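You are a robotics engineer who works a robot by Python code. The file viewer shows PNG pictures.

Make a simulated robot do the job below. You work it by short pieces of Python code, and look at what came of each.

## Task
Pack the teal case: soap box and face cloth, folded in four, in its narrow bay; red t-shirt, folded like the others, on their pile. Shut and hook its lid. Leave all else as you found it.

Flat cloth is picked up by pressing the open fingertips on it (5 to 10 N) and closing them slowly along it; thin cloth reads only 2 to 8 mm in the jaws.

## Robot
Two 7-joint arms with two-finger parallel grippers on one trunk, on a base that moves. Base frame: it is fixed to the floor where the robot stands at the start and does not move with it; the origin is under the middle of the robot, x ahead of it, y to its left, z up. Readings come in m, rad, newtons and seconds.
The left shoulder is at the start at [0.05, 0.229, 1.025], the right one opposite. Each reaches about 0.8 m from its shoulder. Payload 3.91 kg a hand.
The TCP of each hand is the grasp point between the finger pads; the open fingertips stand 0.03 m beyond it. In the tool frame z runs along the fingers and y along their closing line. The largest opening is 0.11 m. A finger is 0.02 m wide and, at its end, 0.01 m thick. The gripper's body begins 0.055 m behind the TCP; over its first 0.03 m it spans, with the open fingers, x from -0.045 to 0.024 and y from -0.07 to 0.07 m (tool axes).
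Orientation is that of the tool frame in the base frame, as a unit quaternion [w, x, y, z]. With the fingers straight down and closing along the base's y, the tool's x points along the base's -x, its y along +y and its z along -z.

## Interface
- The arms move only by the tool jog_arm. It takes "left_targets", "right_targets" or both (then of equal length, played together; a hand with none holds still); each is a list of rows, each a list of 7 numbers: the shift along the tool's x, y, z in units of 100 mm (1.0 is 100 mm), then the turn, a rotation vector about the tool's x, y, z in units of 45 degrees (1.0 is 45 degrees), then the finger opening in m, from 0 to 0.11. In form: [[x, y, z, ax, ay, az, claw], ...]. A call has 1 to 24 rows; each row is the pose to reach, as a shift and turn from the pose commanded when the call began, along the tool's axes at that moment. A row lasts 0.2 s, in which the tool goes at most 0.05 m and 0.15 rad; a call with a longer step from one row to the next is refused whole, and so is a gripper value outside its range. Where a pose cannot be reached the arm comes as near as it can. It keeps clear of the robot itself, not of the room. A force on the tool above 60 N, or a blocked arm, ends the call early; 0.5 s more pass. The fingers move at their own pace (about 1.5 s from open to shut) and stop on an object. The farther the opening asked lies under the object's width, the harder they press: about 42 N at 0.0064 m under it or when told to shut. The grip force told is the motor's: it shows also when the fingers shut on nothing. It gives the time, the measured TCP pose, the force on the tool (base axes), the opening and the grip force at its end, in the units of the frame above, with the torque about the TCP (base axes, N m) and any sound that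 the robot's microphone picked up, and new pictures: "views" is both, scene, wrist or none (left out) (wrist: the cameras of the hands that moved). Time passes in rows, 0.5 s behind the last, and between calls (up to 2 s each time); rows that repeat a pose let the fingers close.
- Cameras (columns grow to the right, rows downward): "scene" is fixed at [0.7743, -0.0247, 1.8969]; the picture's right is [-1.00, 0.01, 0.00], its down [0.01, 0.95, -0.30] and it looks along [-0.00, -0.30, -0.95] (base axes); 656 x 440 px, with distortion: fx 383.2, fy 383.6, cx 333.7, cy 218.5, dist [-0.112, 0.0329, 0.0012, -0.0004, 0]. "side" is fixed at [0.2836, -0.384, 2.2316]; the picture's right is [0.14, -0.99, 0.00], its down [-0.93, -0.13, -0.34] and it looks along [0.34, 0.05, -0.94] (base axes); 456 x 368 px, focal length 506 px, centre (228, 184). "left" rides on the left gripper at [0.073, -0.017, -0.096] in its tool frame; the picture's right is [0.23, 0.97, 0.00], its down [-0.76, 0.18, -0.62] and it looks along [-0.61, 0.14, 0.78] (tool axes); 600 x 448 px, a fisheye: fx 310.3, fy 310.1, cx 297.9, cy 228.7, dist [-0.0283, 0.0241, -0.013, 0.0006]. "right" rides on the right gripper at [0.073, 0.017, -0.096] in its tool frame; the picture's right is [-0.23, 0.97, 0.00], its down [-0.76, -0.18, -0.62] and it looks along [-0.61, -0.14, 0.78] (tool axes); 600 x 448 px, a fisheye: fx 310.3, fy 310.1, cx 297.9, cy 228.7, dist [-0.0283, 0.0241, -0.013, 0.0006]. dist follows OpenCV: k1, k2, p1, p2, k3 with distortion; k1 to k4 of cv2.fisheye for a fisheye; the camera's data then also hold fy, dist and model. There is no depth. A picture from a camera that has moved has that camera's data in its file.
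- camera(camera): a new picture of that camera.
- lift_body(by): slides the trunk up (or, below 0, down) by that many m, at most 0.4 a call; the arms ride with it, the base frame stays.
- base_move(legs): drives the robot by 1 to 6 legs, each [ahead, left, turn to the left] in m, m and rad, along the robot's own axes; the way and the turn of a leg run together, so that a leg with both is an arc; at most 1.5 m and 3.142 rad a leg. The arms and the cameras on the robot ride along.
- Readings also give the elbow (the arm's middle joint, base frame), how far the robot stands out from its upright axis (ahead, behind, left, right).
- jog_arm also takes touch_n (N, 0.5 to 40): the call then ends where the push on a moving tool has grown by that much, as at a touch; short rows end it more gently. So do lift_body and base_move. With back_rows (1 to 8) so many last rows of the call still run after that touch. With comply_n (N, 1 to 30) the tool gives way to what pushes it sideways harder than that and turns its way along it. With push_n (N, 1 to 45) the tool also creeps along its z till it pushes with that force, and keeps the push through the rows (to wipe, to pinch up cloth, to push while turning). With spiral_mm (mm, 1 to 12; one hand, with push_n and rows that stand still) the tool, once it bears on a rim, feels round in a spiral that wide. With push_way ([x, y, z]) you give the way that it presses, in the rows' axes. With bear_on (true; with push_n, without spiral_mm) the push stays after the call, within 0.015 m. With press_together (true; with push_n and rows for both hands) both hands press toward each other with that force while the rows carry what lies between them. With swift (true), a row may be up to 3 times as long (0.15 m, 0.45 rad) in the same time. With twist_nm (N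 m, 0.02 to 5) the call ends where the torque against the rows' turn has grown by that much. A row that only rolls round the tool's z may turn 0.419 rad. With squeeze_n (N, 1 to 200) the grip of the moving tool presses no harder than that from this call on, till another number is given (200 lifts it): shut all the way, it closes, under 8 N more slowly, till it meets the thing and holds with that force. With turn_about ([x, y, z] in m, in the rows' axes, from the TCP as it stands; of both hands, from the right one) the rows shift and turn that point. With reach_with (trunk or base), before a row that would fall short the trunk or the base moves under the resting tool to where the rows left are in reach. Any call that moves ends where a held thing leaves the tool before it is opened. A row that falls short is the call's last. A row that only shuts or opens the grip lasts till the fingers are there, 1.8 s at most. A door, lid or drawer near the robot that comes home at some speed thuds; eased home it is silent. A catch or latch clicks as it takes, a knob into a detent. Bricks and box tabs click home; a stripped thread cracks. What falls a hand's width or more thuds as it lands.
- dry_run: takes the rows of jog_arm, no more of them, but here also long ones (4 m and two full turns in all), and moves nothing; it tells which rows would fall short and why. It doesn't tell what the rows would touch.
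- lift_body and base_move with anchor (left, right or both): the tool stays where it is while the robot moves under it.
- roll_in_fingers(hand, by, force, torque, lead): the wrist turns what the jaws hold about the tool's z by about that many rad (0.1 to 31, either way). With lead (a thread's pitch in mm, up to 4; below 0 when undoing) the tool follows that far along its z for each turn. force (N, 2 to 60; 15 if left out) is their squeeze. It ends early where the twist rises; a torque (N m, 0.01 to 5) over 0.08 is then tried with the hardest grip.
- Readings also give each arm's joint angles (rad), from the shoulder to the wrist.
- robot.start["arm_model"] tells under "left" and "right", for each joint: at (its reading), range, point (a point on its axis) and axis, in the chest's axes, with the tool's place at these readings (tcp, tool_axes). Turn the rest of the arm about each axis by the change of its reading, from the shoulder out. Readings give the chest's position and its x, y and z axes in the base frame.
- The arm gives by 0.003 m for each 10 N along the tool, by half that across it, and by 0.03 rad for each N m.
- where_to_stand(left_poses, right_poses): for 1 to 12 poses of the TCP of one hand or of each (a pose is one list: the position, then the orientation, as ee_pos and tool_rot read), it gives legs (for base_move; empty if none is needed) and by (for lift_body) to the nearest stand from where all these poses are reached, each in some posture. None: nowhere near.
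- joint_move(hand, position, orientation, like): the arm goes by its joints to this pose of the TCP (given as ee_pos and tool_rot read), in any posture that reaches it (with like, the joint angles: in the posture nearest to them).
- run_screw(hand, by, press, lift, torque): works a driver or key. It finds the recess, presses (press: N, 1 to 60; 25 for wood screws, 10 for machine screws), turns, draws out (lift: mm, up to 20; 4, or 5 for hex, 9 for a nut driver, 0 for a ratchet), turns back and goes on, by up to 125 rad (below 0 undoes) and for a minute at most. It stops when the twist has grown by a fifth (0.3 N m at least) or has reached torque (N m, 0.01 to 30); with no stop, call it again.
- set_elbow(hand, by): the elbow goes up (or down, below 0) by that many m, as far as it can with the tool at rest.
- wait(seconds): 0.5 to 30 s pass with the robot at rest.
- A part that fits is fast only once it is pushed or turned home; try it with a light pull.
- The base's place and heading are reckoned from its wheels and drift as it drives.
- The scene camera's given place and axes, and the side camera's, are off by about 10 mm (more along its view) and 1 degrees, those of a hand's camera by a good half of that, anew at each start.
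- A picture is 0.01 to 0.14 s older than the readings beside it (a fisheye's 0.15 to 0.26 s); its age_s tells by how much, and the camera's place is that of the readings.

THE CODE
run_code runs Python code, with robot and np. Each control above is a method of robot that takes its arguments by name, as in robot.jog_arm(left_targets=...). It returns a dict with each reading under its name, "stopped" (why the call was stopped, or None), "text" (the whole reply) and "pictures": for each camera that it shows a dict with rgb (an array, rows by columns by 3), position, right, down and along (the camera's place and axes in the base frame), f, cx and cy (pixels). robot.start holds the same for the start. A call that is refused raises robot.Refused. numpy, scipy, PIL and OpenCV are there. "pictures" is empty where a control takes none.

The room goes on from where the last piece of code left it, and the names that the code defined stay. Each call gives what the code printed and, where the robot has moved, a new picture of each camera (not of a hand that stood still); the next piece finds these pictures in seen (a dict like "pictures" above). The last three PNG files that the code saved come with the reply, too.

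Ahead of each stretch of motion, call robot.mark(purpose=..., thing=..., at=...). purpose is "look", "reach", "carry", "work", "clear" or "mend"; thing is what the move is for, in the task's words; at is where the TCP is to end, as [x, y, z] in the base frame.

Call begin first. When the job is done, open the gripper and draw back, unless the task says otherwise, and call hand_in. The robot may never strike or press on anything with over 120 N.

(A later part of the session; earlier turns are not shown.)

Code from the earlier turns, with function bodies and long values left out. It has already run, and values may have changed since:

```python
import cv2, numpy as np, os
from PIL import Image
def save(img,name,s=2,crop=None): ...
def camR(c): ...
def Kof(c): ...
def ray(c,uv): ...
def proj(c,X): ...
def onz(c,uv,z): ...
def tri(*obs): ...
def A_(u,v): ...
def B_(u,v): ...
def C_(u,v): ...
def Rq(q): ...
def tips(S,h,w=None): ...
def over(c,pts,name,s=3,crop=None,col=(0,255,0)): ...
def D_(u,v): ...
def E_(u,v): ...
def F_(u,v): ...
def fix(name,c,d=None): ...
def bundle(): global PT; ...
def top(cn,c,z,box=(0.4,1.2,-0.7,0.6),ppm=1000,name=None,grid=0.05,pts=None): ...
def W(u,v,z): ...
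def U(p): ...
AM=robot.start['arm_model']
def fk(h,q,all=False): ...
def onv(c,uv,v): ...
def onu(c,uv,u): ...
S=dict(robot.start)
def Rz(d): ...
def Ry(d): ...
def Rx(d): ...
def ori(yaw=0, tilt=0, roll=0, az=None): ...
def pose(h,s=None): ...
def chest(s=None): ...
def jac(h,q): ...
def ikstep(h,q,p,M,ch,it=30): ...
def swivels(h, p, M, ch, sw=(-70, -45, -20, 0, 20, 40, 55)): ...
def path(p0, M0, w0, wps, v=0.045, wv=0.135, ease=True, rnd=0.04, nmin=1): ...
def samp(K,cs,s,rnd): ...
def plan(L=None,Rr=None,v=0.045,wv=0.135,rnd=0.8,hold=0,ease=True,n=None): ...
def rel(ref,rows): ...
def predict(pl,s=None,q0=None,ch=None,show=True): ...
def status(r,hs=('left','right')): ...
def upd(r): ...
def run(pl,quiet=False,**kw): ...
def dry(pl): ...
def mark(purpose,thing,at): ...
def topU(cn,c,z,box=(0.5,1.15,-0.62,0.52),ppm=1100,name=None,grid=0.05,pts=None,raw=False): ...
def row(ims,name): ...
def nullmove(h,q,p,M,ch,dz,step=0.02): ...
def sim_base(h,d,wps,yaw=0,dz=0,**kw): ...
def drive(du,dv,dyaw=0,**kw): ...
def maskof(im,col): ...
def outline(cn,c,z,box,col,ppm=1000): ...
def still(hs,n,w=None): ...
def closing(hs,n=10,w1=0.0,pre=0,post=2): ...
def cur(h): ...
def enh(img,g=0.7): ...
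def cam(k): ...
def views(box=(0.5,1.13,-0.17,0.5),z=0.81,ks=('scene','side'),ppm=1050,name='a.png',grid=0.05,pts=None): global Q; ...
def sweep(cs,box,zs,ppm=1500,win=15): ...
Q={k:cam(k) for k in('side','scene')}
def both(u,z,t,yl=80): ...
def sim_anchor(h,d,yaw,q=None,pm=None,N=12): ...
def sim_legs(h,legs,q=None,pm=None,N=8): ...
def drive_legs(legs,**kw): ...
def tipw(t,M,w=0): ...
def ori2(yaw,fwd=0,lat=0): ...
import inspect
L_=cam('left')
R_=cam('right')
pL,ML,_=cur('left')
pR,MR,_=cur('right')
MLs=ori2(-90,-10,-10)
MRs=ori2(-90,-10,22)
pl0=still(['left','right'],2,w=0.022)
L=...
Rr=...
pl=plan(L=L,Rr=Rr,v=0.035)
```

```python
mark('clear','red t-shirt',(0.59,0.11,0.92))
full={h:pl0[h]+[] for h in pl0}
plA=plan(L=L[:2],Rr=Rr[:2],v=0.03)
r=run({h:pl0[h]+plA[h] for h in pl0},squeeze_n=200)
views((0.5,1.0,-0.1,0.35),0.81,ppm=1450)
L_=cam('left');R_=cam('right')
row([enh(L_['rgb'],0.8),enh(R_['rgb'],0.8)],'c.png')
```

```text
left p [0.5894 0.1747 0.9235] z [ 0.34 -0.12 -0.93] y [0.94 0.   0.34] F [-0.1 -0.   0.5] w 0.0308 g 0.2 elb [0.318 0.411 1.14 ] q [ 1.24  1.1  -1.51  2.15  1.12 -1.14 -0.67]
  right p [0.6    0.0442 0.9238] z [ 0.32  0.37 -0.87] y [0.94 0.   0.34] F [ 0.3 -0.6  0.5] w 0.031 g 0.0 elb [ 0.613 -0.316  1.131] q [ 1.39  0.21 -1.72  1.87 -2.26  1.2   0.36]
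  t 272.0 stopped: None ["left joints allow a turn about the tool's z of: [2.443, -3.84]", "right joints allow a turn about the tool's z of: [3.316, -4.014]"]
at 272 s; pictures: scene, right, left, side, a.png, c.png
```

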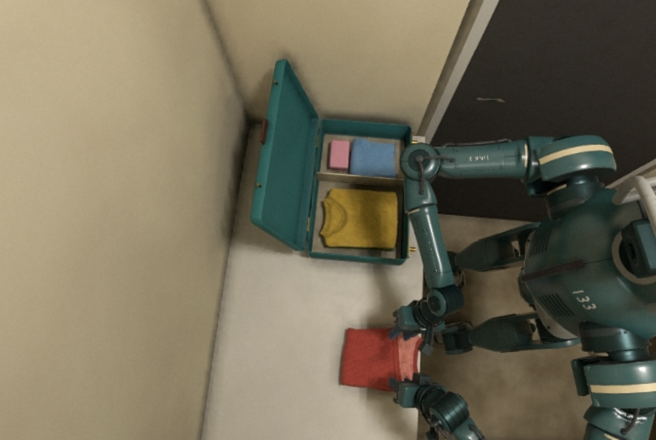

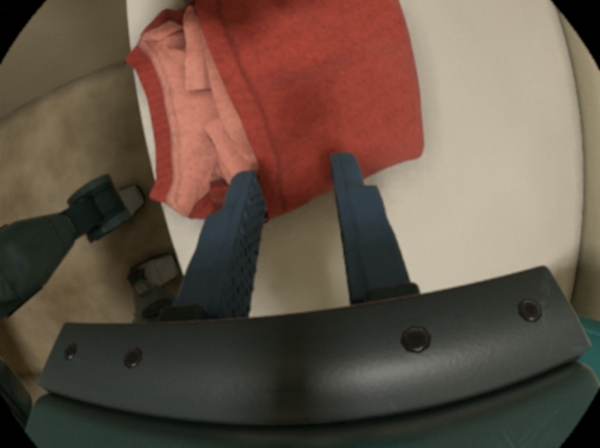

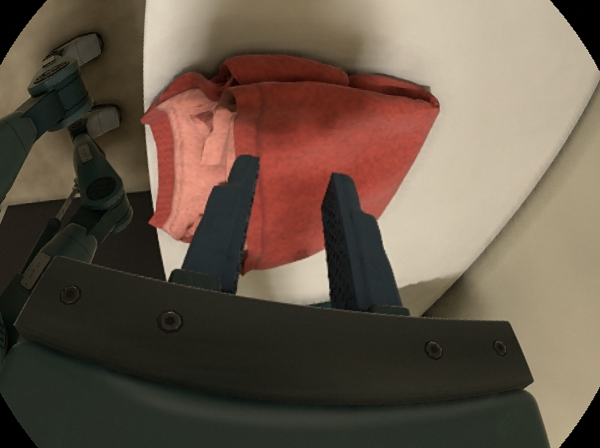

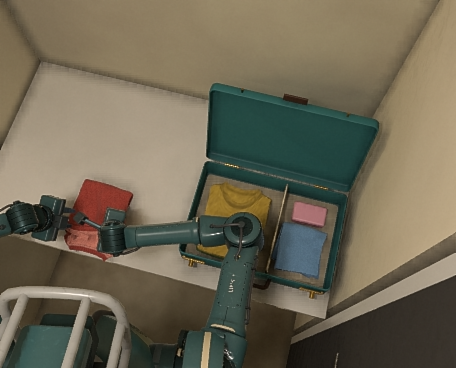

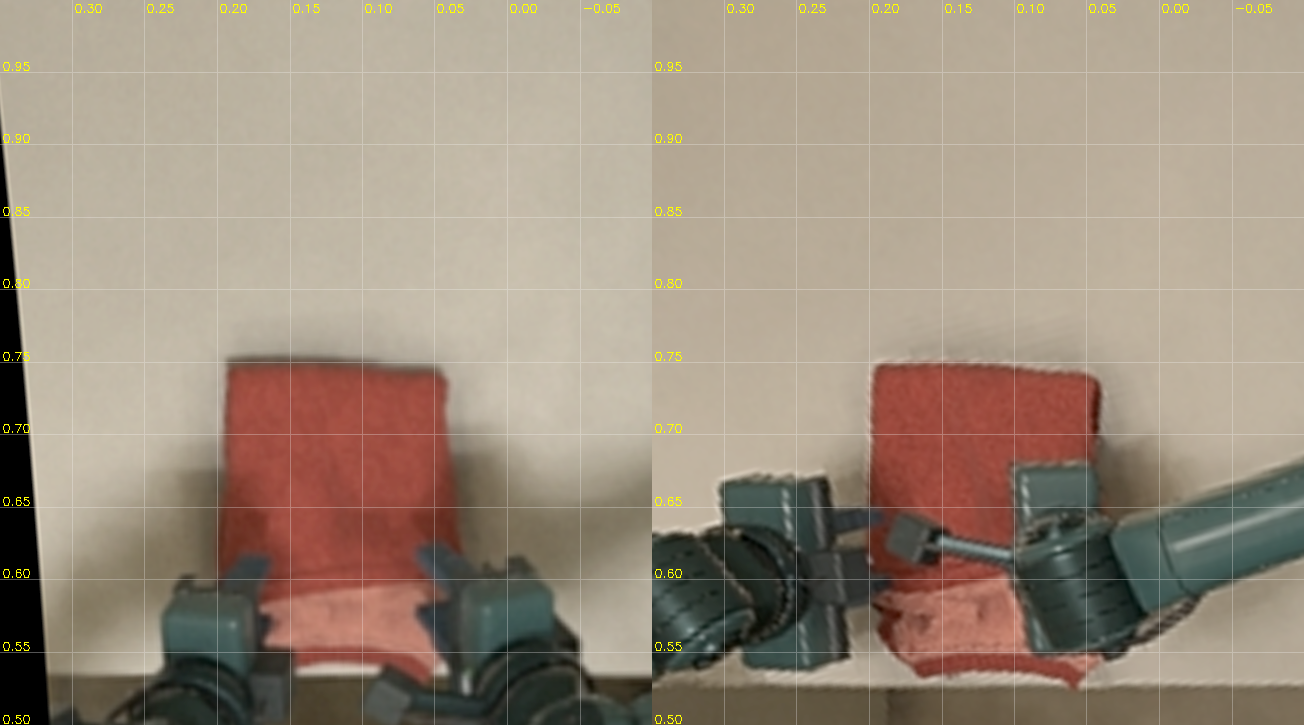

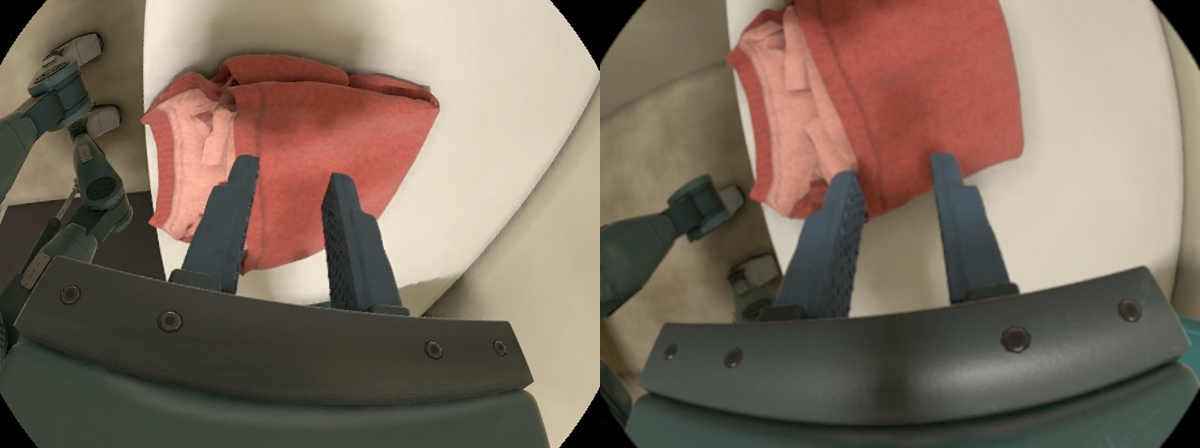

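```python
q,e,pts=ikstep('right',np.array(S['right_joint angles']),*pose('right'),chest());print(np.round(pts,3))
print(AM['left']['range'],AM['right']['range'])
views((0.52,1.1,-0.62,-0.1),0.825,ppm=1250)
```

```text
[[ 0.296 -0.266  1.19 ]
 [ 0.308 -0.329  1.19 ]
 [ 0.4   -0.331  1.173]
 [ 0.613 -0.315  1.131]
 [ 0.602 -0.219  1.114]
 [ 0.54  -0.027  1.09 ]
 [ 0.557 -0.006  1.042]]
[[-1.15192, 2.96706], [-0.40143, 2.56563], [-2.56563, 2.56563], [0.03491, 2.51327], [-2.86234, 2.86234], [-2.00713, 2.00713], [-3.00197, 3.00197]] [[-1.15192, 2.96706], [-0.40143, 2.56563], [-2.56563, 2.56563], [0.03491, 2.51327], [-2.86234, 2.86234], [-2.00713, 2.00713], [-3.00197, 3.00197]]
at 272 s; pictures: a.png
```

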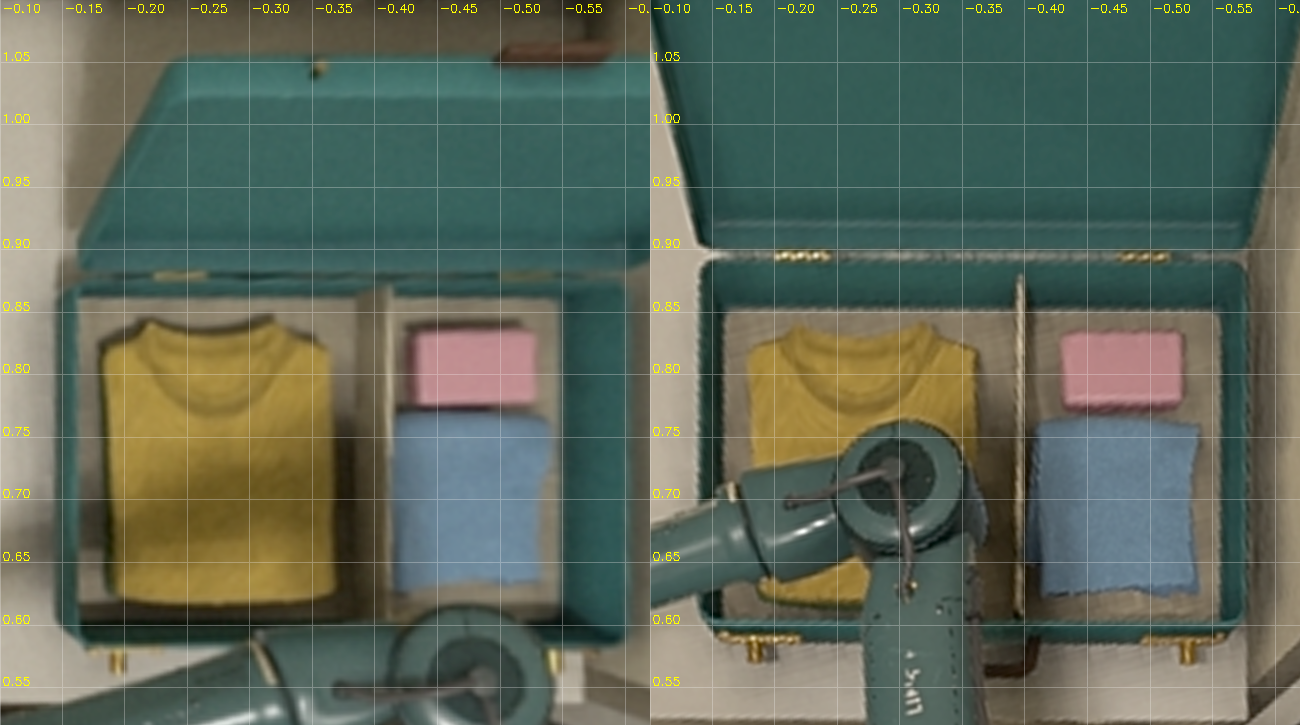

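```python
def simseq(h,q,start,wps,c,step=1.0):
    K,cs=path(*start,wps);N=int(cs[-1]/step)+2;E=[];er=0;Qs=[]
    for f in np.arange(1,N+1)/N:
        p,M,w=samp(K,cs,f*cs[-1],0.8);q,e,pts=ikstep(h,q,p,M,c);E.append(pts[3]);er=max(er,e);Qs.append(q)
    Qs=np.array(Qs);rg=np.array(AM[h]['range']);mg=np.minimum(Qs-rg[:,0],rg[:,1]-Qs).min(0)
    return q,np.array(E),er,mg
def ride(wp,c0,c1):
    Rb=c1[1]@c0[1].T;return (c1[0]+Rb@(wp[0]-c0[0]),Rb@wp[1],wp[2])
def pair(cu,cv,z,fwd,latL,latR,yaw=0,sep=0.108,w=0):
    d=Rz(yaw)@np.array([0,sep/2,0]);c=np.array([cu,cv,z])
    return {'left':tipw(c+d,Rz(yaw)@ori2(-90,fwd,latL),w),'right':tipw(c-d,Rz(yaw)@ori2(-90,fwd,latR),w)}
c0=chest()
pin=pair(0.738,0.12,0.808,-10,-10,22)
pre=[pair(0.69,0.118,0.885,0,-9,22),pair(0.738,0.12,0.85,-10,-10,22),pin]
def trial(ub,vb,hd,latL,latR,f0,f2,dz=0,show=False,H=None):
    c1=(np.array([ub,vb,c0[0][2]+dz]),Rz(hd));res={}
    lift=[pair(0.72,0.12,0.90,0,-10,22),pair(0.68,0.10,1.02,15,(latL-10)/2,(latR+22)/2),H or pair(0.70,0.03,1.115,f0,latL,latR,yaw=(11-hd)*0.6)]
    lay=[pair(0.83,-0.274,1.11,f0,latL,latR),pair(0.83,-0.274,1.03,f0,latL,latR),pair(0.637,-0.274,0.85,f2,latL,latR)]
    for h in('left','right'):
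        q=np.array(S[h+'_joint angles'])
        q,E1,e1,m1=simseq(h,q,cur(h),[w[h] for w in pre],c0)
        q,E2,e2,m2=simseq(h,q,pin[h],[w[h] for w in lift],c0)
        st=ride(lift[-1][h],c0,c1)
        q,E3,e3,m3=simseq(h,q,st,[w[h] for w in lay],c1)
        res[h]=(max(e1,e2,e3),E2[:,1].max() if h=='left' else E3[:,1].min(),E3[:,1].max(),np.minimum(m2,m3),st[0],E3[:,2].min(),q)
    return res
import itertools
out=[]
for ub,vb,hd,(la,lr) in itertools.product((0.2,0.27,0.34),(-0.08,0.0,0.08),(-15,-25,-35),((-22,10),(-30,0))):
    rs=trial(ub,vb,hd,la,lr,25,15)
    l,r_=rs['left'],rs['right']
    out.append((ub,vb,hd,la,lr,round(l[0],3),round(r_[0],3),round(l[1],2),round(l[2],2),round(r_[1],2),round(l[3].min(),2),int(l[3].argmin()),round(r_[3].min(),2),int(r_[3].argmin())))
for o in out:
    if o[5]<0.01 and o[6]<0.01: print(o)
print(len(out))
```

```text
(0.2, -0.08, -15, -22, 10, np.float64(0.0), np.float64(0.0), np.float64(0.38), np.float64(0.24), np.float64(-0.56), np.float64(0.57), 3, np.float64(0.46), 1)
(0.2, -0.08, -15, -30, 0, np.float64(0.0), np.float64(0.0), np.float64(0.39), np.float64(0.26), np.float64(-0.55), np.float64(0.56), 3, np.float64(0.46), 1)
(0.2, -0.08, -25, -22, 10, np.float64(0.0), np.float64(0.0), np.float64(0.38), np.float64(0.18), np.float64(-0.54), np.float64(0.52), 3, np.float64(0.34), 1)
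(0.2, -0.08, -25, -30, 0, np.float64(0.0), np.float64(0.0), np.float64(0.39), np.float64(0.21), np.float64(-0.52), np.float64(0.5), 3, np.float64(0.3), 1)
(0.2, 0.0, -15, -22, 10, np.float64(0.0), np.float64(0.0), np.float64(0.38), np.float64(0.31), np.float64(-0.51), np.float64(0.47), 1, np.float64(0.46), 1)
(0.2, 0.0, -15, -30, 0, np.float64(0.0), np.float64(0.0), np.float64(0.39), np.float64(0.33), np.float64(-0.5), np.float64(0.56), 3, np.float64(0.46), 1)
(0.2, 0.0, -25, -22, 10, np.float64(0.0), np.float64(0.0), np.float64(0.38), np.float64(0.25), np.float64(-0.48), np.float64(0.52), 3, np.float64(0.18), 3)
(0.2, 0.0, -25, -30, 0, np.float64(0.0), np.float64(0.0), np.float64(0.39), np.float64(0.27), np.float64(-0.48), np.float64(0.5), 3, np.float64(0.38), 1)
(0.2, 0.08, -15, -30, 0, np.float64(0.0), np.float64(0.0), np.float64(0.39), np.float64(0.41), np.float64(-0.44), np.float64(0.21), 1, np.float64(0.46), 1)
(0.2, 0.08, -25, -30, 0, np.float64(0.0), np.float64(0.009), np.float64(0.39), np.float64(0.34), np.float64(-0.41), np.float64(0.5), 3, np.float64(0.17), 3)
(0.27, -0.08, -15, -22, 10, np.float64(0.0), np.float64(0.0), np.float64(0.38), np.float64(0.23), np.float64(-0.59), np.float64(0.52), 3, np.float64(0.46), 1)
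(0.27, -0.08, -15, -30, 0, np.float64(0.0), np.float64(0.0), np.float64(0.39), np.float64(0.25), np.float64(-0.57), np.float64(0.47), 3, np.float64(0.44), 3)
(0.27, -0.08, -25, -22, 10, np.float64(0.0), np.float64(0.0), np.float64(0.38), np.float64(0.18), np.float64(-0.57), np.float64(0.38), 3, np.float64(0.46), 1)
(0.27, -0.08, -25, -30, 0, np.float64(0.0), np.float64(0.0), np.float64(0.39), np.float64(0.2), np.float64(-0.55), np.float64(0.34), 3, np.float64(0.46), 1)
(0.27, -0.08, -35, -22, 10, np.float64(0.0), np.float64(0.0), np.float64(0.38), np.float64(0.16), np.float64(-0.55), np.float64(0.25), 3, np.float64(0.36), 1)
(0.27, -0.08, -35, -30, 0, np.float64(0.0), np.float64(0.0), np.float64(0.39), np.float64(0.19), np.float64(-0.53), np.float64(0.21), 3, np.float64(0.31), 1)
(0.27, 0.0, -15, -22, 10, np.float64(0.0), np.float64(0.0), np.float64(0.38), np.float64(0.31), np.float64(-0.53), np.float64(0.52), 1, np.float64(0.46), 1)
(0.27, 0.0, -15, -30, 0, np.float64(0.0), np.float64(0.0), np.float64(0.39), np.float64(0.33), np.float64(-0.52), np.float64(0.56), 3, np.float64(0.46), 1)
(0.27, 0.0, -25, -22, 10, np.float64(0.0), np.float64(0.0), np.float64(0.38), np.float64(0.24), np.float64(-0.51), np.float64(0.52), 3, np.float64(0.46), 1)
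(0.27, 0.0, -25, -30, 0, np.float64(0.0), np.float64(0.0), np.float64(0.39), np.float64(0.26), np.float64(-0.51), np.float64(0.5), 3, np.float64(0.46), 1)
(0.27, 0.0, -35, -22, 10, np.float64(0.0), np.float64(0.0), np.float64(0.38), np.float64(0.18), np.float64(-0.49), np.float64(0.49), 3, np.float64(0.42), 1)
(0.27, 0.0, -35, -30, 0, np.float64(0.0), np.float64(0.0), np.float64(0.39), np.float64(0.2), np.float64(-0.48), np.float64(0.43), 3, np.float64(0.4), 1)
(0.27, 0.08, -15, -22, 10, np.float64(0.0), np.float64(0.0), np.float64(0.38), np.float64(0.39), np.float64(-0.46), np.float64(0.26), 1, np.float64(0.46), 1)
(0.27, 0.08, -15, -30, 0, np.float64(0.0), np.float64(0.0), np.float64(0.39), np.float64(0.41), np.float64(-0.46), np.float64(0.36), 1, np.float64(0.46), 1)
(0.27, 0.08, -25, -22, 10, np.float64(0.0), np.float64(0.0), np.float64(0.38), np.float64(0.31), np.float64(-0.44), np.float64(0.47), 1, np.float64(0.46), 1)
(0.27, 0.08, -25, -30, 0, np.float64(0.0), np.float64(0.0), np.float64(0.39), np.float64(0.34), np.float64(-0.44), np.float64(0.5), 3, np.float64(0.46), 1)
(0.27, 0.08, -35, -22, 10, np.float64(0.0), np.float64(0.0), np.float64(0.38), np.float64(0.24), np.float64(-0.42), np.float64(0.49), 3, np.float64(0.28), 3)
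(0.27, 0.08, -35, -30, 0, np.float64(0.0), np.float64(0.0), np.float64(0.39), np.float64(0.27), np.float64(-0.42), np.float64(0.45), 3, np.float64(0.42), 1)
(0.34, -0.08, -15, -22, 10, np.float64(0.0), np.float64(0.0), np.float64(0.38), np.float64(0.23), np.float64(-0.61), np.float64(0.39), 3, np.float64(0.22), 3)
(0.34, -0.08, -15, -30, 0, np.float64(0.0), np.float64(0.0), np.float64(0.39), np.float64(0.26), np.float64(-0.59), np.float64(0.33), 3, np.float64(0.2), 3)
(0.34, -0.08, -25, -22, 10, np.float64(0.0), np.float64(0.0), np.float64(0.38), np.float64(0.18), np.float64(-0.59), np.float64(0.26), 3, np.float64(0.36), 3)
(0.34, -0.08, -25, -30, 0, np.float64(0.0), np.float64(0.0), np.float64(0.39), np.float64(0.2), np.float64(-0.58), np.float64(0.21), 3, np.float64(0.34), 3)
(0.34, -0.08, -35, -22, 10, np.float64(0.0), np.float64(0.0), np.float64(0.38), np.float64(0.15), np.float64(-0.57), np.float64(0.13), 3, np.float64(0.46), 1)
(0.34, -0.08, -35, -30, 0, np.float64(0.0), np.float64(0.0), np.float64(0.39), np.float64(0.18), np.float64(-0.56), np.float64(0.08), 3, np.float64(0.46), 1)
(0.34, 0.0, -15, -22, 10, np.float64(0.0), np.float64(0.0), np.float64(0.38), np.float64(0.31), np.float64(-0.54), np.float64(0.43), 1, np.float64(0.32), 3)
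(0.34, 0.0, -15, -30, 0, np.float64(0.0), np.float64(0.0), np.float64(0.39), np.float64(0.33), np.float64(-0.54), np.float64(0.53), 1, np.float64(0.25), 3)
(0.34, 0.0, -25, -22, 10, np.float64(0.0), np.float64(0.0), np.float64(0.38), np.float64(0.23), np.float64(-0.53), np.float64(0.52), 3, np.float64(0.45), 3)
(0.34, 0.0, -25, -30, 0, np.float64(0.0), np.float64(0.0), np.float64(0.39), np.float64(0.26), np.float64(-0.53), np.float64(0.45), 3, np.float64(0.39), 3)
(0.34, 0.0, -35, -22, 10, np.float64(0.0), np.float64(0.0), np.float64(0.38), np.float64(0.17), np.float64(-0.51), np.float64(0.39), 3, np.float64(0.46), 1)
(0.34, 0.0, -35, -30, 0, np.float64(0.0), np.float64(0.0), np.float64(0.39), np.float64(0.2), np.float64(-0.51), np.float64(0.32), 3, np.float64(0.46), 1)
(0.34, 0.08, -15, -22, 10, np.float64(0.0), np.float64(0.0), np.float64(0.38), np.float64(0.39), np.float64(-0.46), np.float64(0.19), 1, np.float64(0.46), 1)
(0.34, 0.08, -15, -30, 0, np.float64(0.0), np.float64(0.0), np.float64(0.39), np.float64(0.41), np.float64(-0.46), np.float64(0.29), 1, np.float64(0.38), 3)
(0.34, 0.08, -25, -22, 10, np.float64(0.0), np.float64(0.0), np.float64(0.38), np.float64(0.31), np.float64(-0.46), np.float64(0.38), 1, np.float64(0.46), 1)
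(0.34, 0.08, -25, -30, 0, np.float64(0.0), np.float64(0.0), np.float64(0.39), np.float64(0.34), np.float64(-0.46), np.float64(0.47), 1, np.float64(0.46), 1)
(0.34, 0.08, -35, -22, 10, np.float64(0.0), np.float64(0.0), np.float64(0.38), np.float64(0.22), np.float64(-0.44), np.float64(0.49), 3, np.float64(0.46), 1)
(0.34, 0.08, -35, -30, 0, np.float64(0.0), np.float64(0.0), np.float64(0.39), np.float64(0.25), np.float64(-0.44), np.float64(0.45), 3, np.float64(0.46), 1)
54
at 272 s; pictures: none, as the robot has not moved
```

```python
print([ (k,robot.start[k]) for k in robot.start if 'stand' in k])
rs=trial(0.26,0.05,-28,-22,10,25,15)
for h in rs: print(h,[np.round(x,3) for x in rs[h]])
sc=Q['scene']
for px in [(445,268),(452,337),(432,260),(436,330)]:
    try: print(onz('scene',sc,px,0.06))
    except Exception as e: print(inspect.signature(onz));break
```

```text
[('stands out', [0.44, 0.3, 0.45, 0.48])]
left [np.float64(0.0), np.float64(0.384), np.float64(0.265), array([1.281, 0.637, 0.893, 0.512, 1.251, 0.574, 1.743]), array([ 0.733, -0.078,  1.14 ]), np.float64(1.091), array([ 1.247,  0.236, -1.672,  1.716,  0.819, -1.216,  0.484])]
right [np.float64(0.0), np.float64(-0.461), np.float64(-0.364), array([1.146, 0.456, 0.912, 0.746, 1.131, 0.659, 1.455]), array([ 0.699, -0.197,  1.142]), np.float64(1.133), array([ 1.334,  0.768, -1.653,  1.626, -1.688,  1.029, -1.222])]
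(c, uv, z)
at 272 s; pictures: none, as the robot has not moved
```

```python
mark('reach','red t-shirt',(0.742,0.118,0.838))
L=[tipw((0.69,0.175,0.885),ori2(-90,2,-9),0.045),tipw((0.742,0.179,0.855),MLs,0.045),tipw((0.743,0.177,0.829),MLs,0.045)]
Rr=[tipw((0.69,0.056,0.885),ori2(-90,2,22),0.045),tipw((0.736,0.054,0.855),MRs,0.045),tipw((0.737,0.061,0.831),MRs,0.045)]
pl=plan(L=L,Rr=Rr,v=0.035);predict(pl)
r=run(pl)
views((0.5,1.0,-0.1,0.35),0.81,ppm=1450)
L_=cam('left');R_=cam('right')
row([enh(L_['rgb'],0.8),enh(R_['rgb'],0.8)],'c.png')
```

```text
left pred n=7 err 0.0001 elbow v[0.252 0.405] zmin 1.11 end [0.49  0.252 1.11 ] q [ 1.3   0.32 -1.52  0.7   1.63 -1.49 -1.39] margin [1.63 0.72 1.05 0.46 1.22 0.49 1.61]
right pred n=7 err 0.0002 elbow v[-0.325 -0.256] zmin 1.09 end [ 0.595 -0.256  1.094] q [ 1.25  0.01 -1.52  0.79 -1.45  1.17 -0.66] margin [1.58 0.41 0.86 0.7  0.68 0.83 2.34]
  left p [0.7474 0.1818 0.8576] z [-0.17 -0.17 -0.97] y [ 0.98 -0.   -0.18] F [-0.2 -0.4  0.5] w 0.0451 g 0.1 elb [0.489 0.252 1.106] q [ 1.28  0.32 -1.47  0.7   1.59 -1.51 -1.39]
  right p [0.7411 0.0494 0.8582] z [-0.16  0.38 -0.91] y [ 0.98  0.   -0.18] F [ 0.  -0.4  0.5] w 0.0444 g 0.2 elb [ 0.593 -0.256  1.091] q [ 1.24  0.01 -1.49  0.79 -1.48  1.18 -0.66]
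  t 274.1 stopped: None ["left joints allow a turn about the tool's z of: [1.571, -4.363]", "right joints allow a turn about the tool's z of: [3.665, -2.269]"]
at 274 s; pictures: scene, right, left, side, a.png, c.png
```

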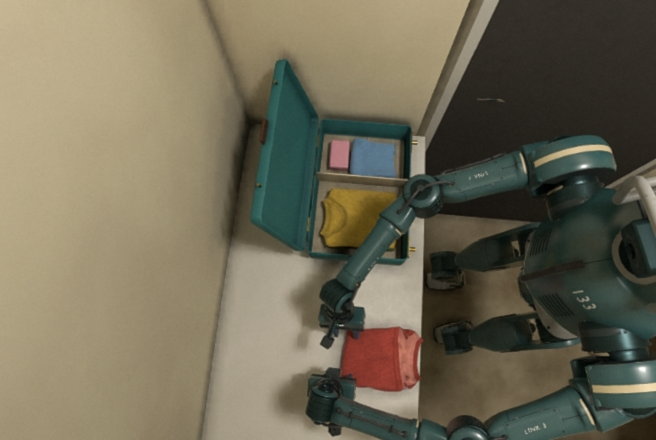

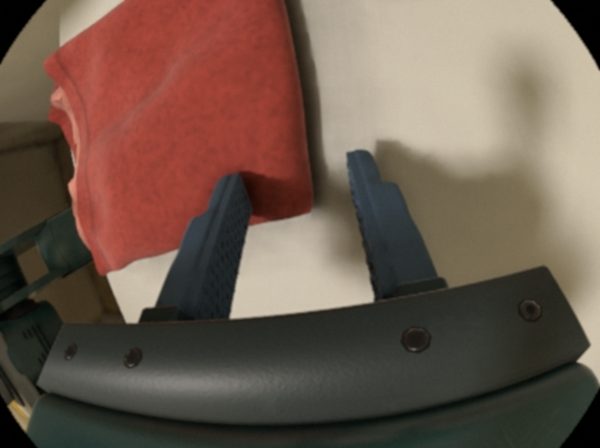

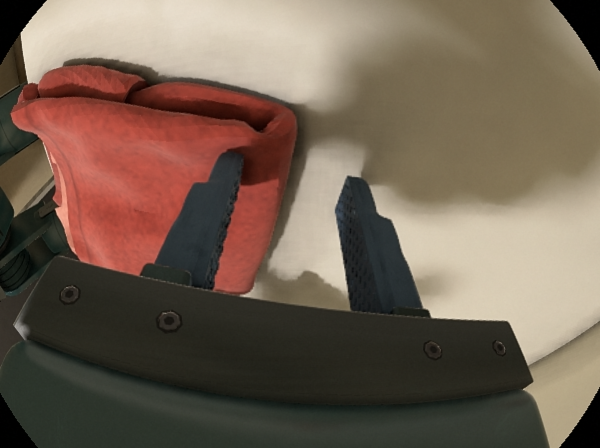

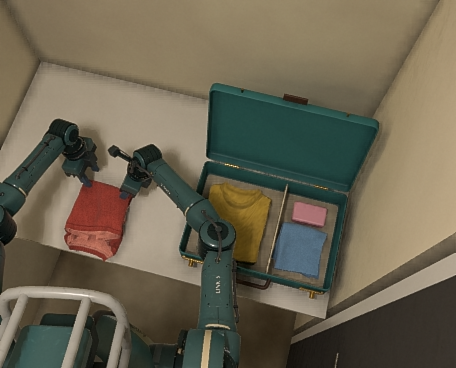

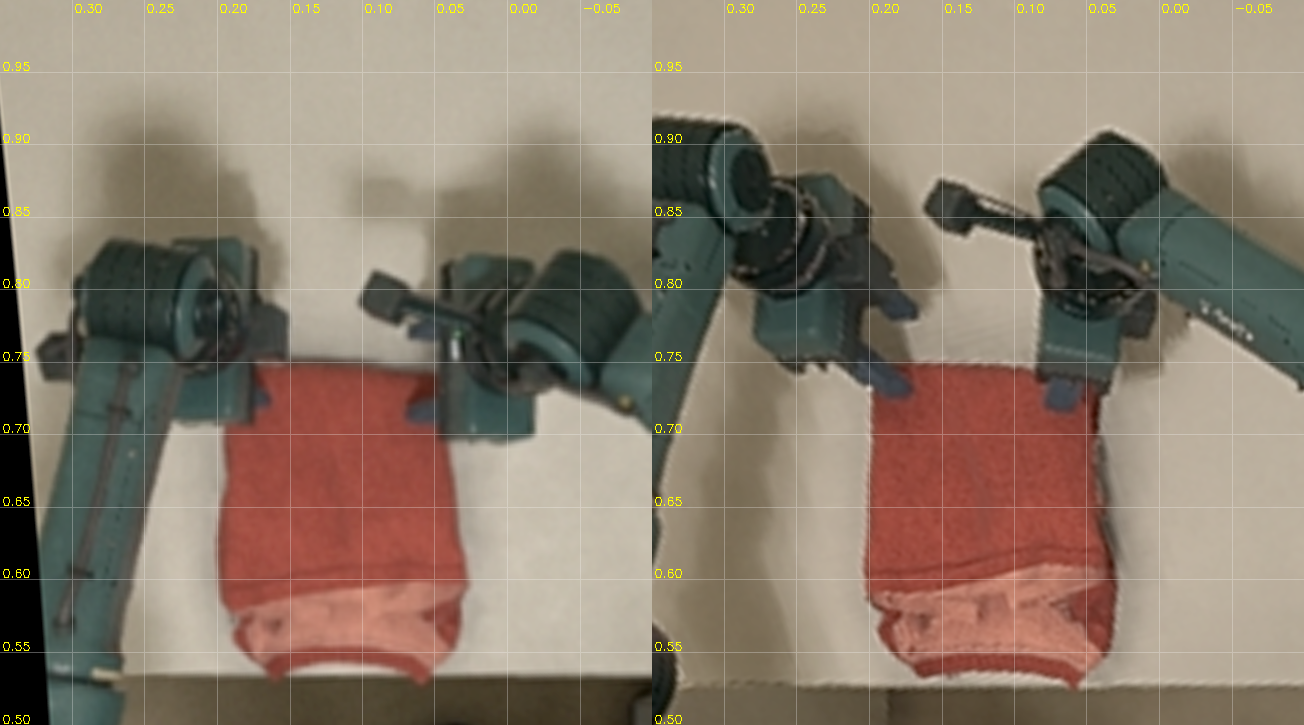

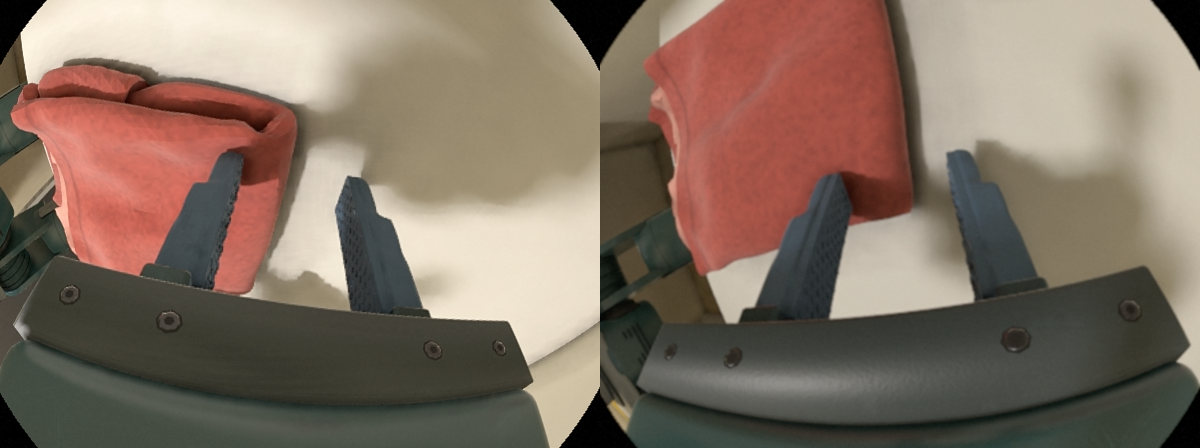

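```python
hs=['left','right']
r=run(still(hs,7),push_n=5)
r=run(closing(hs,n=2,post=0),push_n=5)
views((0.5,1.0,-0.1,0.35),0.81,ppm=1450)
L_=cam('left');R_=cam('right')
row([enh(L_['rgb'],0.8),enh(R_['rgb'],0.8)],'c.png')
```

```text
left p [0.7456 0.1796 0.8454] z [-0.17 -0.17 -0.97] y [ 0.98 -0.   -0.18] F [-0.3 -0.2  0.8] w 0.0451 g 0.1 elb [0.488 0.248 1.1  ] q [ 1.26  0.31 -1.47  0.68  1.58 -1.49 -1.4 ]
  right p [0.7393 0.0545 0.8477] z [-0.16  0.38 -0.91] y [ 0.98 -0.   -0.18] F [ 0.  -0.4  0.7] w 0.0444 g 0.1 elb [ 0.59  -0.249  1.086] q [ 1.22 -0.02 -1.5   0.74 -1.48  1.16 -0.68]
  t 275.8 stopped: None ["left joints allow a turn about the tool's z of: [1.571, -4.363]", "right joints allow a turn about the tool's z of: [3.665, -2.269]"]
  left p [0.7444 0.1781 0.8394] z [-0.17 -0.17 -0.97] y [ 0.98  0.   -0.18] F [0.2 0.  5. ] w 0.0018 g 41.9 elb [0.488 0.247 1.097] q [ 1.25  0.3  -1.47  0.68  1.58 -1.48 -1.4 ]
  right p [0.7374 0.0582 0.8377] z [-0.16  0.38 -0.91] y [ 0.98  0.   -0.17] F [ 0.3 -1.2  4.2] w 0.0018 g 42.3 elb [ 0.586 -0.241  1.082] q [ 1.21 -0.04 -1.5   0.7  -1.48  1.15 -0.7 ]
  t 280.0 stopped: None ["left joints allow a turn about the tool's z of: [1.571, -4.363]", "right joints allow a turn about the tool's z of: [3.665, -2.269]"]
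at 280 s; pictures: scene, right, left, side, a.png, c.png
```

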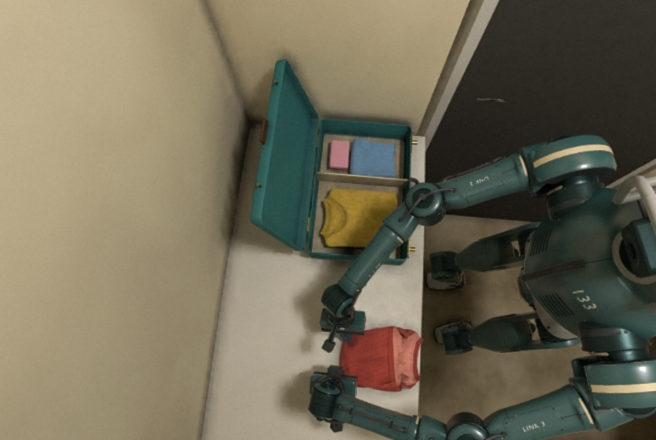

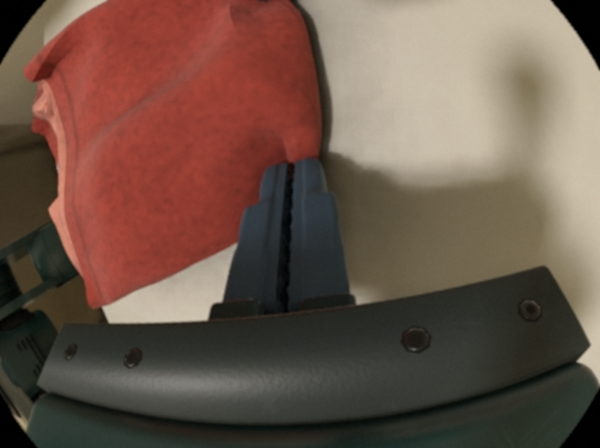

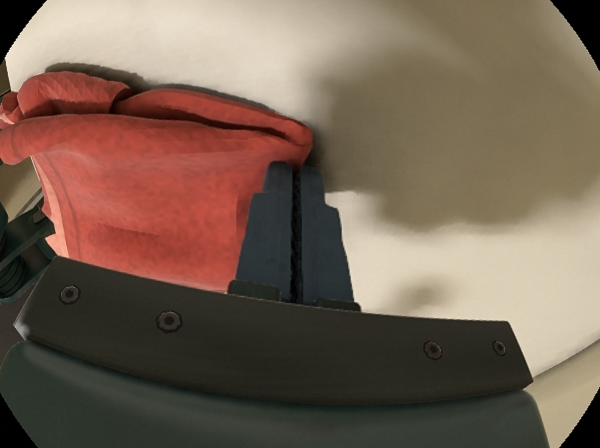

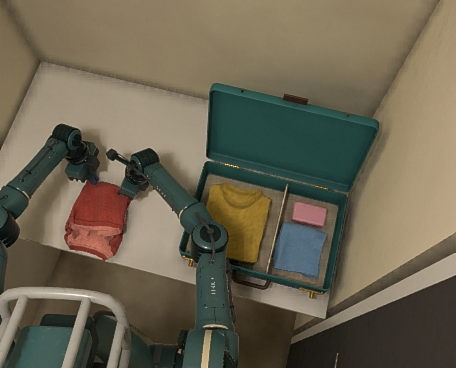

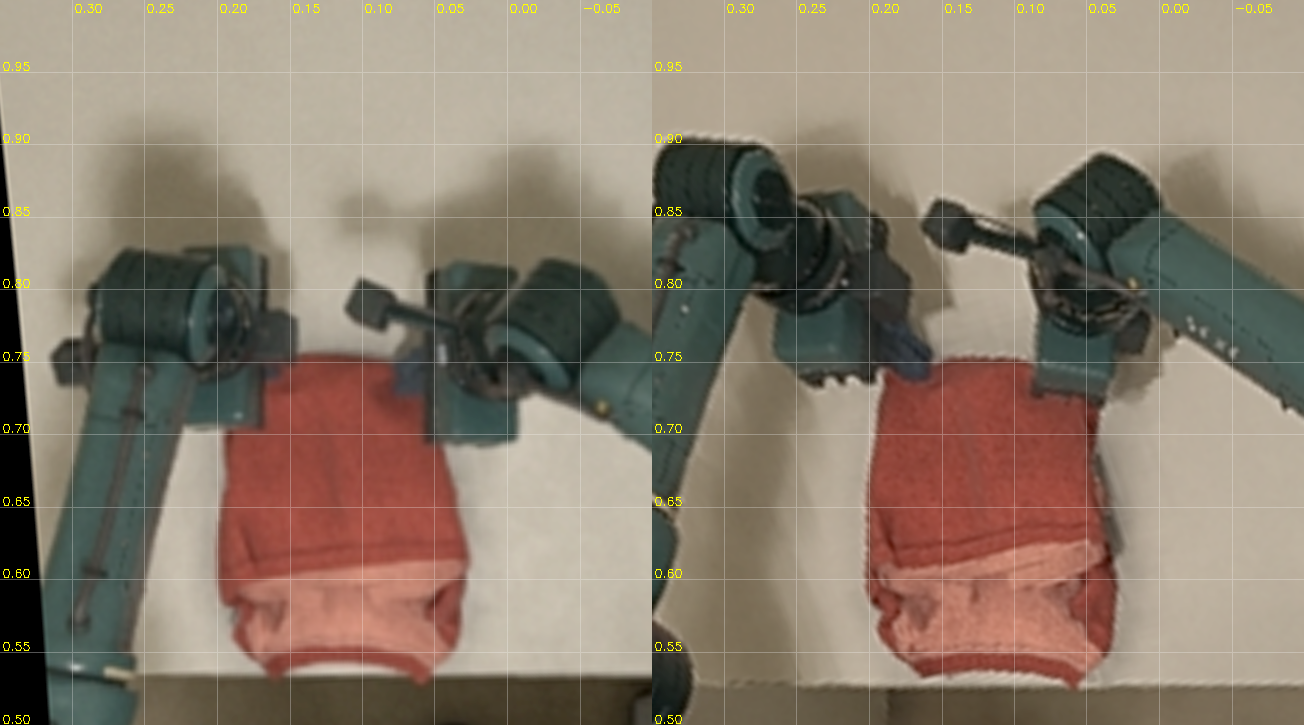

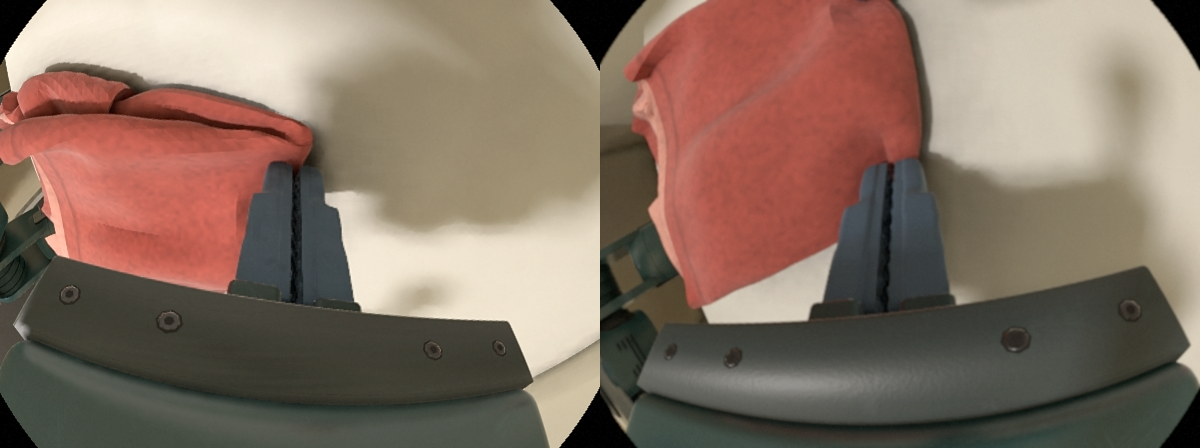

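```python
mark('carry','red t-shirt',(0.72,0.12,0.92))
tl=cur('left')[0]+0.03*cur('left')[1][:,2];tr=cur('right')[0]+0.03*cur('right')[1][:,2];print(tl,tr)
pl=plan(L=[tipw((0.730,tl[1],0.875),ori2(-90,-3,-10))],Rr=[tipw((0.726,tr[1],0.875),ori2(-90,-3,22))],v=0.02)
r=run(pl)
views((0.5,1.0,-0.1,0.35),0.81,ppm=1450)
L_=cam('left');R_=cam('right')
row([enh(L_['rgb'],0.8),enh(R_['rgb'],0.8)],'c.png')
```

```text
[0.739  0.1726 0.8076] [0.7323 0.0703 0.8081]
  left p [0.7311 0.1786 0.9051] z [-0.05 -0.17 -0.98] y [ 1.    0.   -0.06] F [-0.7 -0.2  0. ] w 0.0018 g 41.9 elb [0.458 0.308 1.121] q [ 1.31  0.52 -1.42  1.12  1.54 -1.47 -1.19]
  right p [0.7272 0.0585 0.9035] z [-0.05  0.37 -0.93] y [ 1.    0.   -0.05] F [-0.1 -0.2  0.3] w 0.0018 g 42.0 elb [ 0.606 -0.281  1.116] q [ 1.33  0.1  -1.54  1.08 -1.58  1.13 -0.43]
  t 281.4 stopped: None ["left joints allow a turn about the tool's z of: [1.745, -4.189]", "right joints allow a turn about the tool's z of: [3.316, -2.443]"]
at 281 s; pictures: scene, right, left, side, a.png, c.png
```

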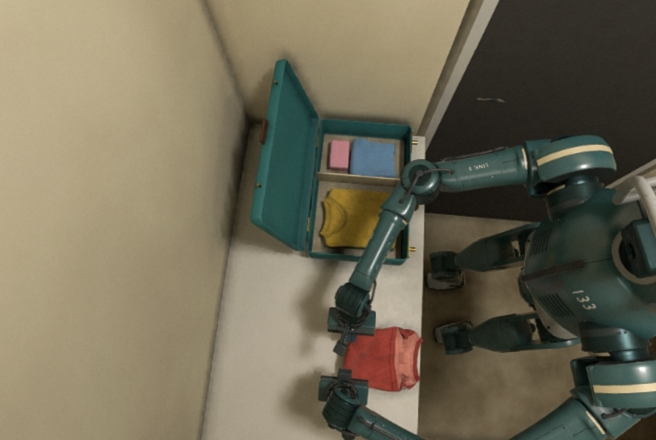

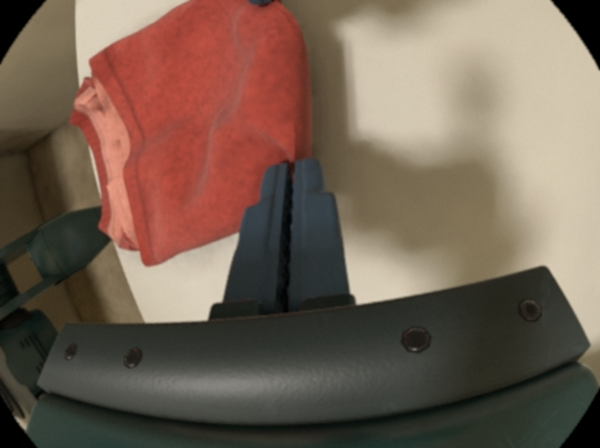

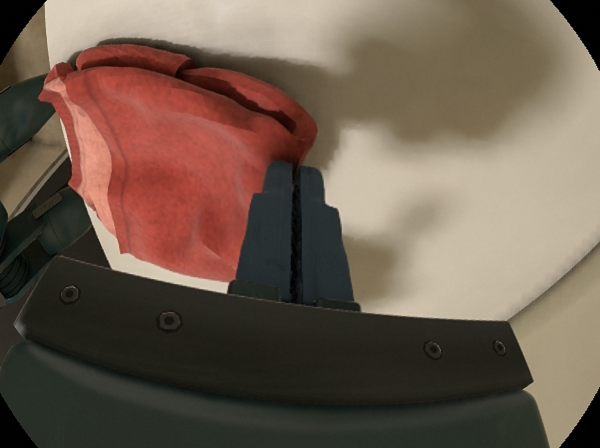

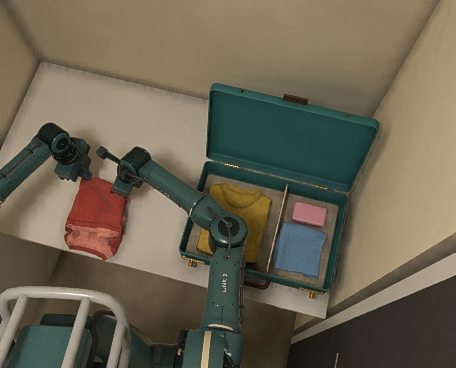

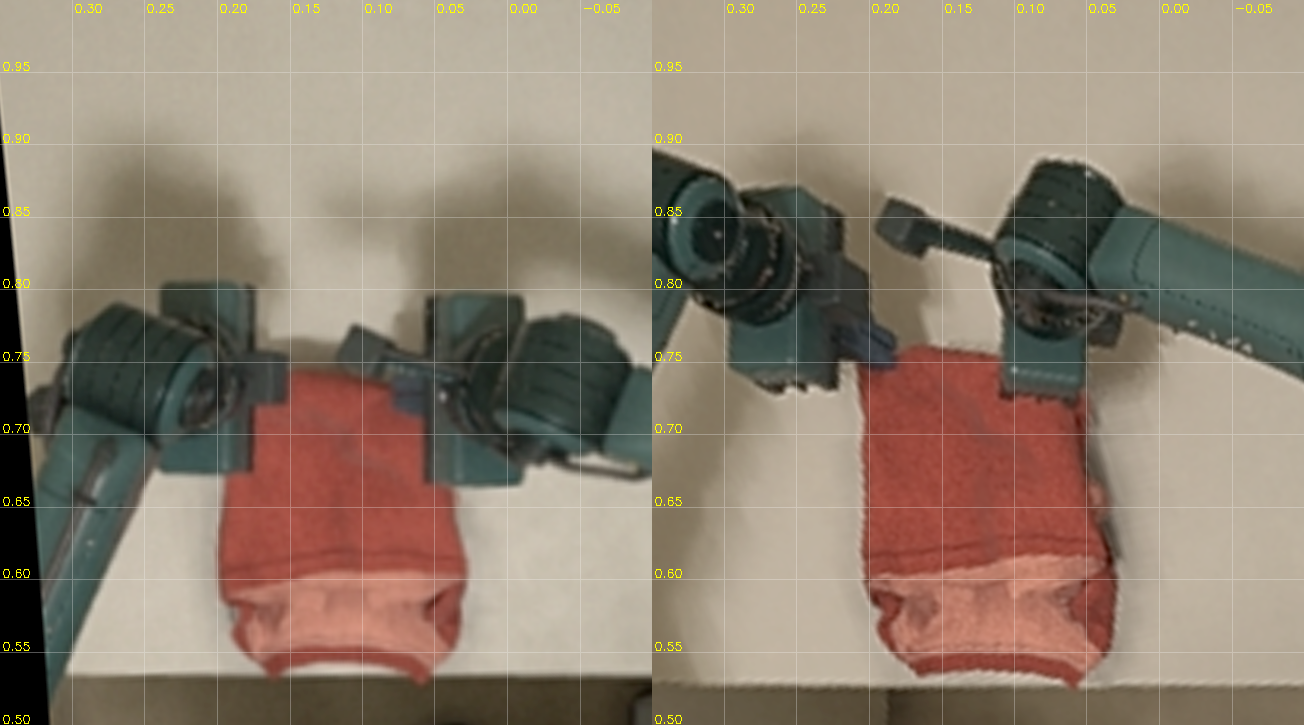

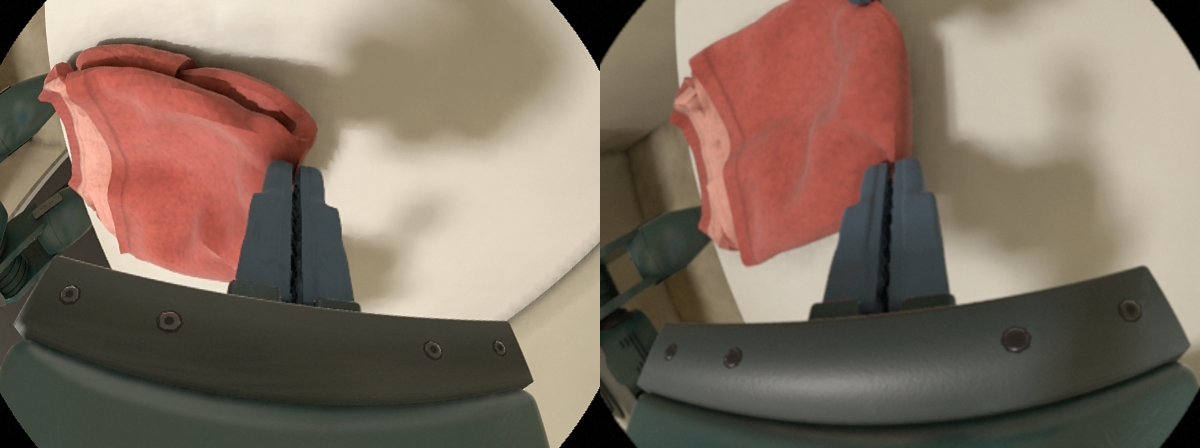

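```python
SEP=0.104
H=pair(0.70,0.03,1.125,25,-22,10,yaw=23,sep=SEP)
lift=[pair(0.705,0.12,0.96,8,-12,20,sep=SEP),pair(0.69,0.11,1.04,16,-16,16,yaw=4,sep=SEP),H]
pl=plan(L=[w['left'] for w in lift],Rr=[w['right'] for w in lift],v=0.03,wv=0.09);predict(pl)
mark('carry','red t-shirt',(0.69,0.03,1.15))
r=run(pl)
Q={k:cam(k) for k in('scene','side')}
im1=Image.fromarray(Q['scene']['rgb']).crop((260,250,460,420)).resize((200*4,170*4),Image.BICUBIC)
im2=Image.fromarray(Q['side']['rgb']).crop((30,90,200,260)).resize((170*4,170*4),Image.BICUBIC)
row([enh(np.array(im1),0.8),enh(np.array(im2),0.8)],'a.png')
L_=cam('left');R_=cam('right')
row([enh(L_['rgb'],0.8),enh(R_['rgb'],0.8)],'c.png')
```

```text
left pred n=11 err 0.0000 elbow v[0.319 0.382] zmin 1.13 end [0.418 0.359 1.207] q [ 1.62  0.75 -1.22  1.98  1.39 -1.46 -0.22] margin [1.35 0.97 1.16 0.53 1.3  0.54 1.85]
right pred n=11 err 0.0000 elbow v[-0.380 -0.286] zmin 1.12 end [ 0.607 -0.38   1.261] q [ 1.81  0.41 -1.45  1.67 -1.62  1.39 -0.53] margin [1.16 0.51 1.   0.84 1.14 0.61 2.48]
  left p [0.6633 0.0839 1.1506] z [ 0.5  -0.19 -0.84] y [0.84 0.36 0.42] F [-0.   0.1  0.3] w 0.0018 g 41.6 elb [0.417 0.36  1.208] q [ 1.62  0.75 -1.22  1.98  1.4  -1.46 -0.22]
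  right p [ 0.7102 -0.0275  1.153 ] z [ 0.32  0.32 -0.89] y [0.83 0.36 0.42] F [ 0.1 -0.3  0.3] w 0.0018 g 42.1 elb [ 0.607 -0.378  1.259] q [ 1.8   0.41 -1.44  1.67 -1.63  1.41 -0.53]
  t 284.2 stopped: None ["left joints allow a turn about the tool's z of: [2.793, -3.316]", "right joints allow a turn about the tool's z of: [3.491, -2.443]"]
at 286 s; pictures: scene, right, left, side, a.png, c.png
```

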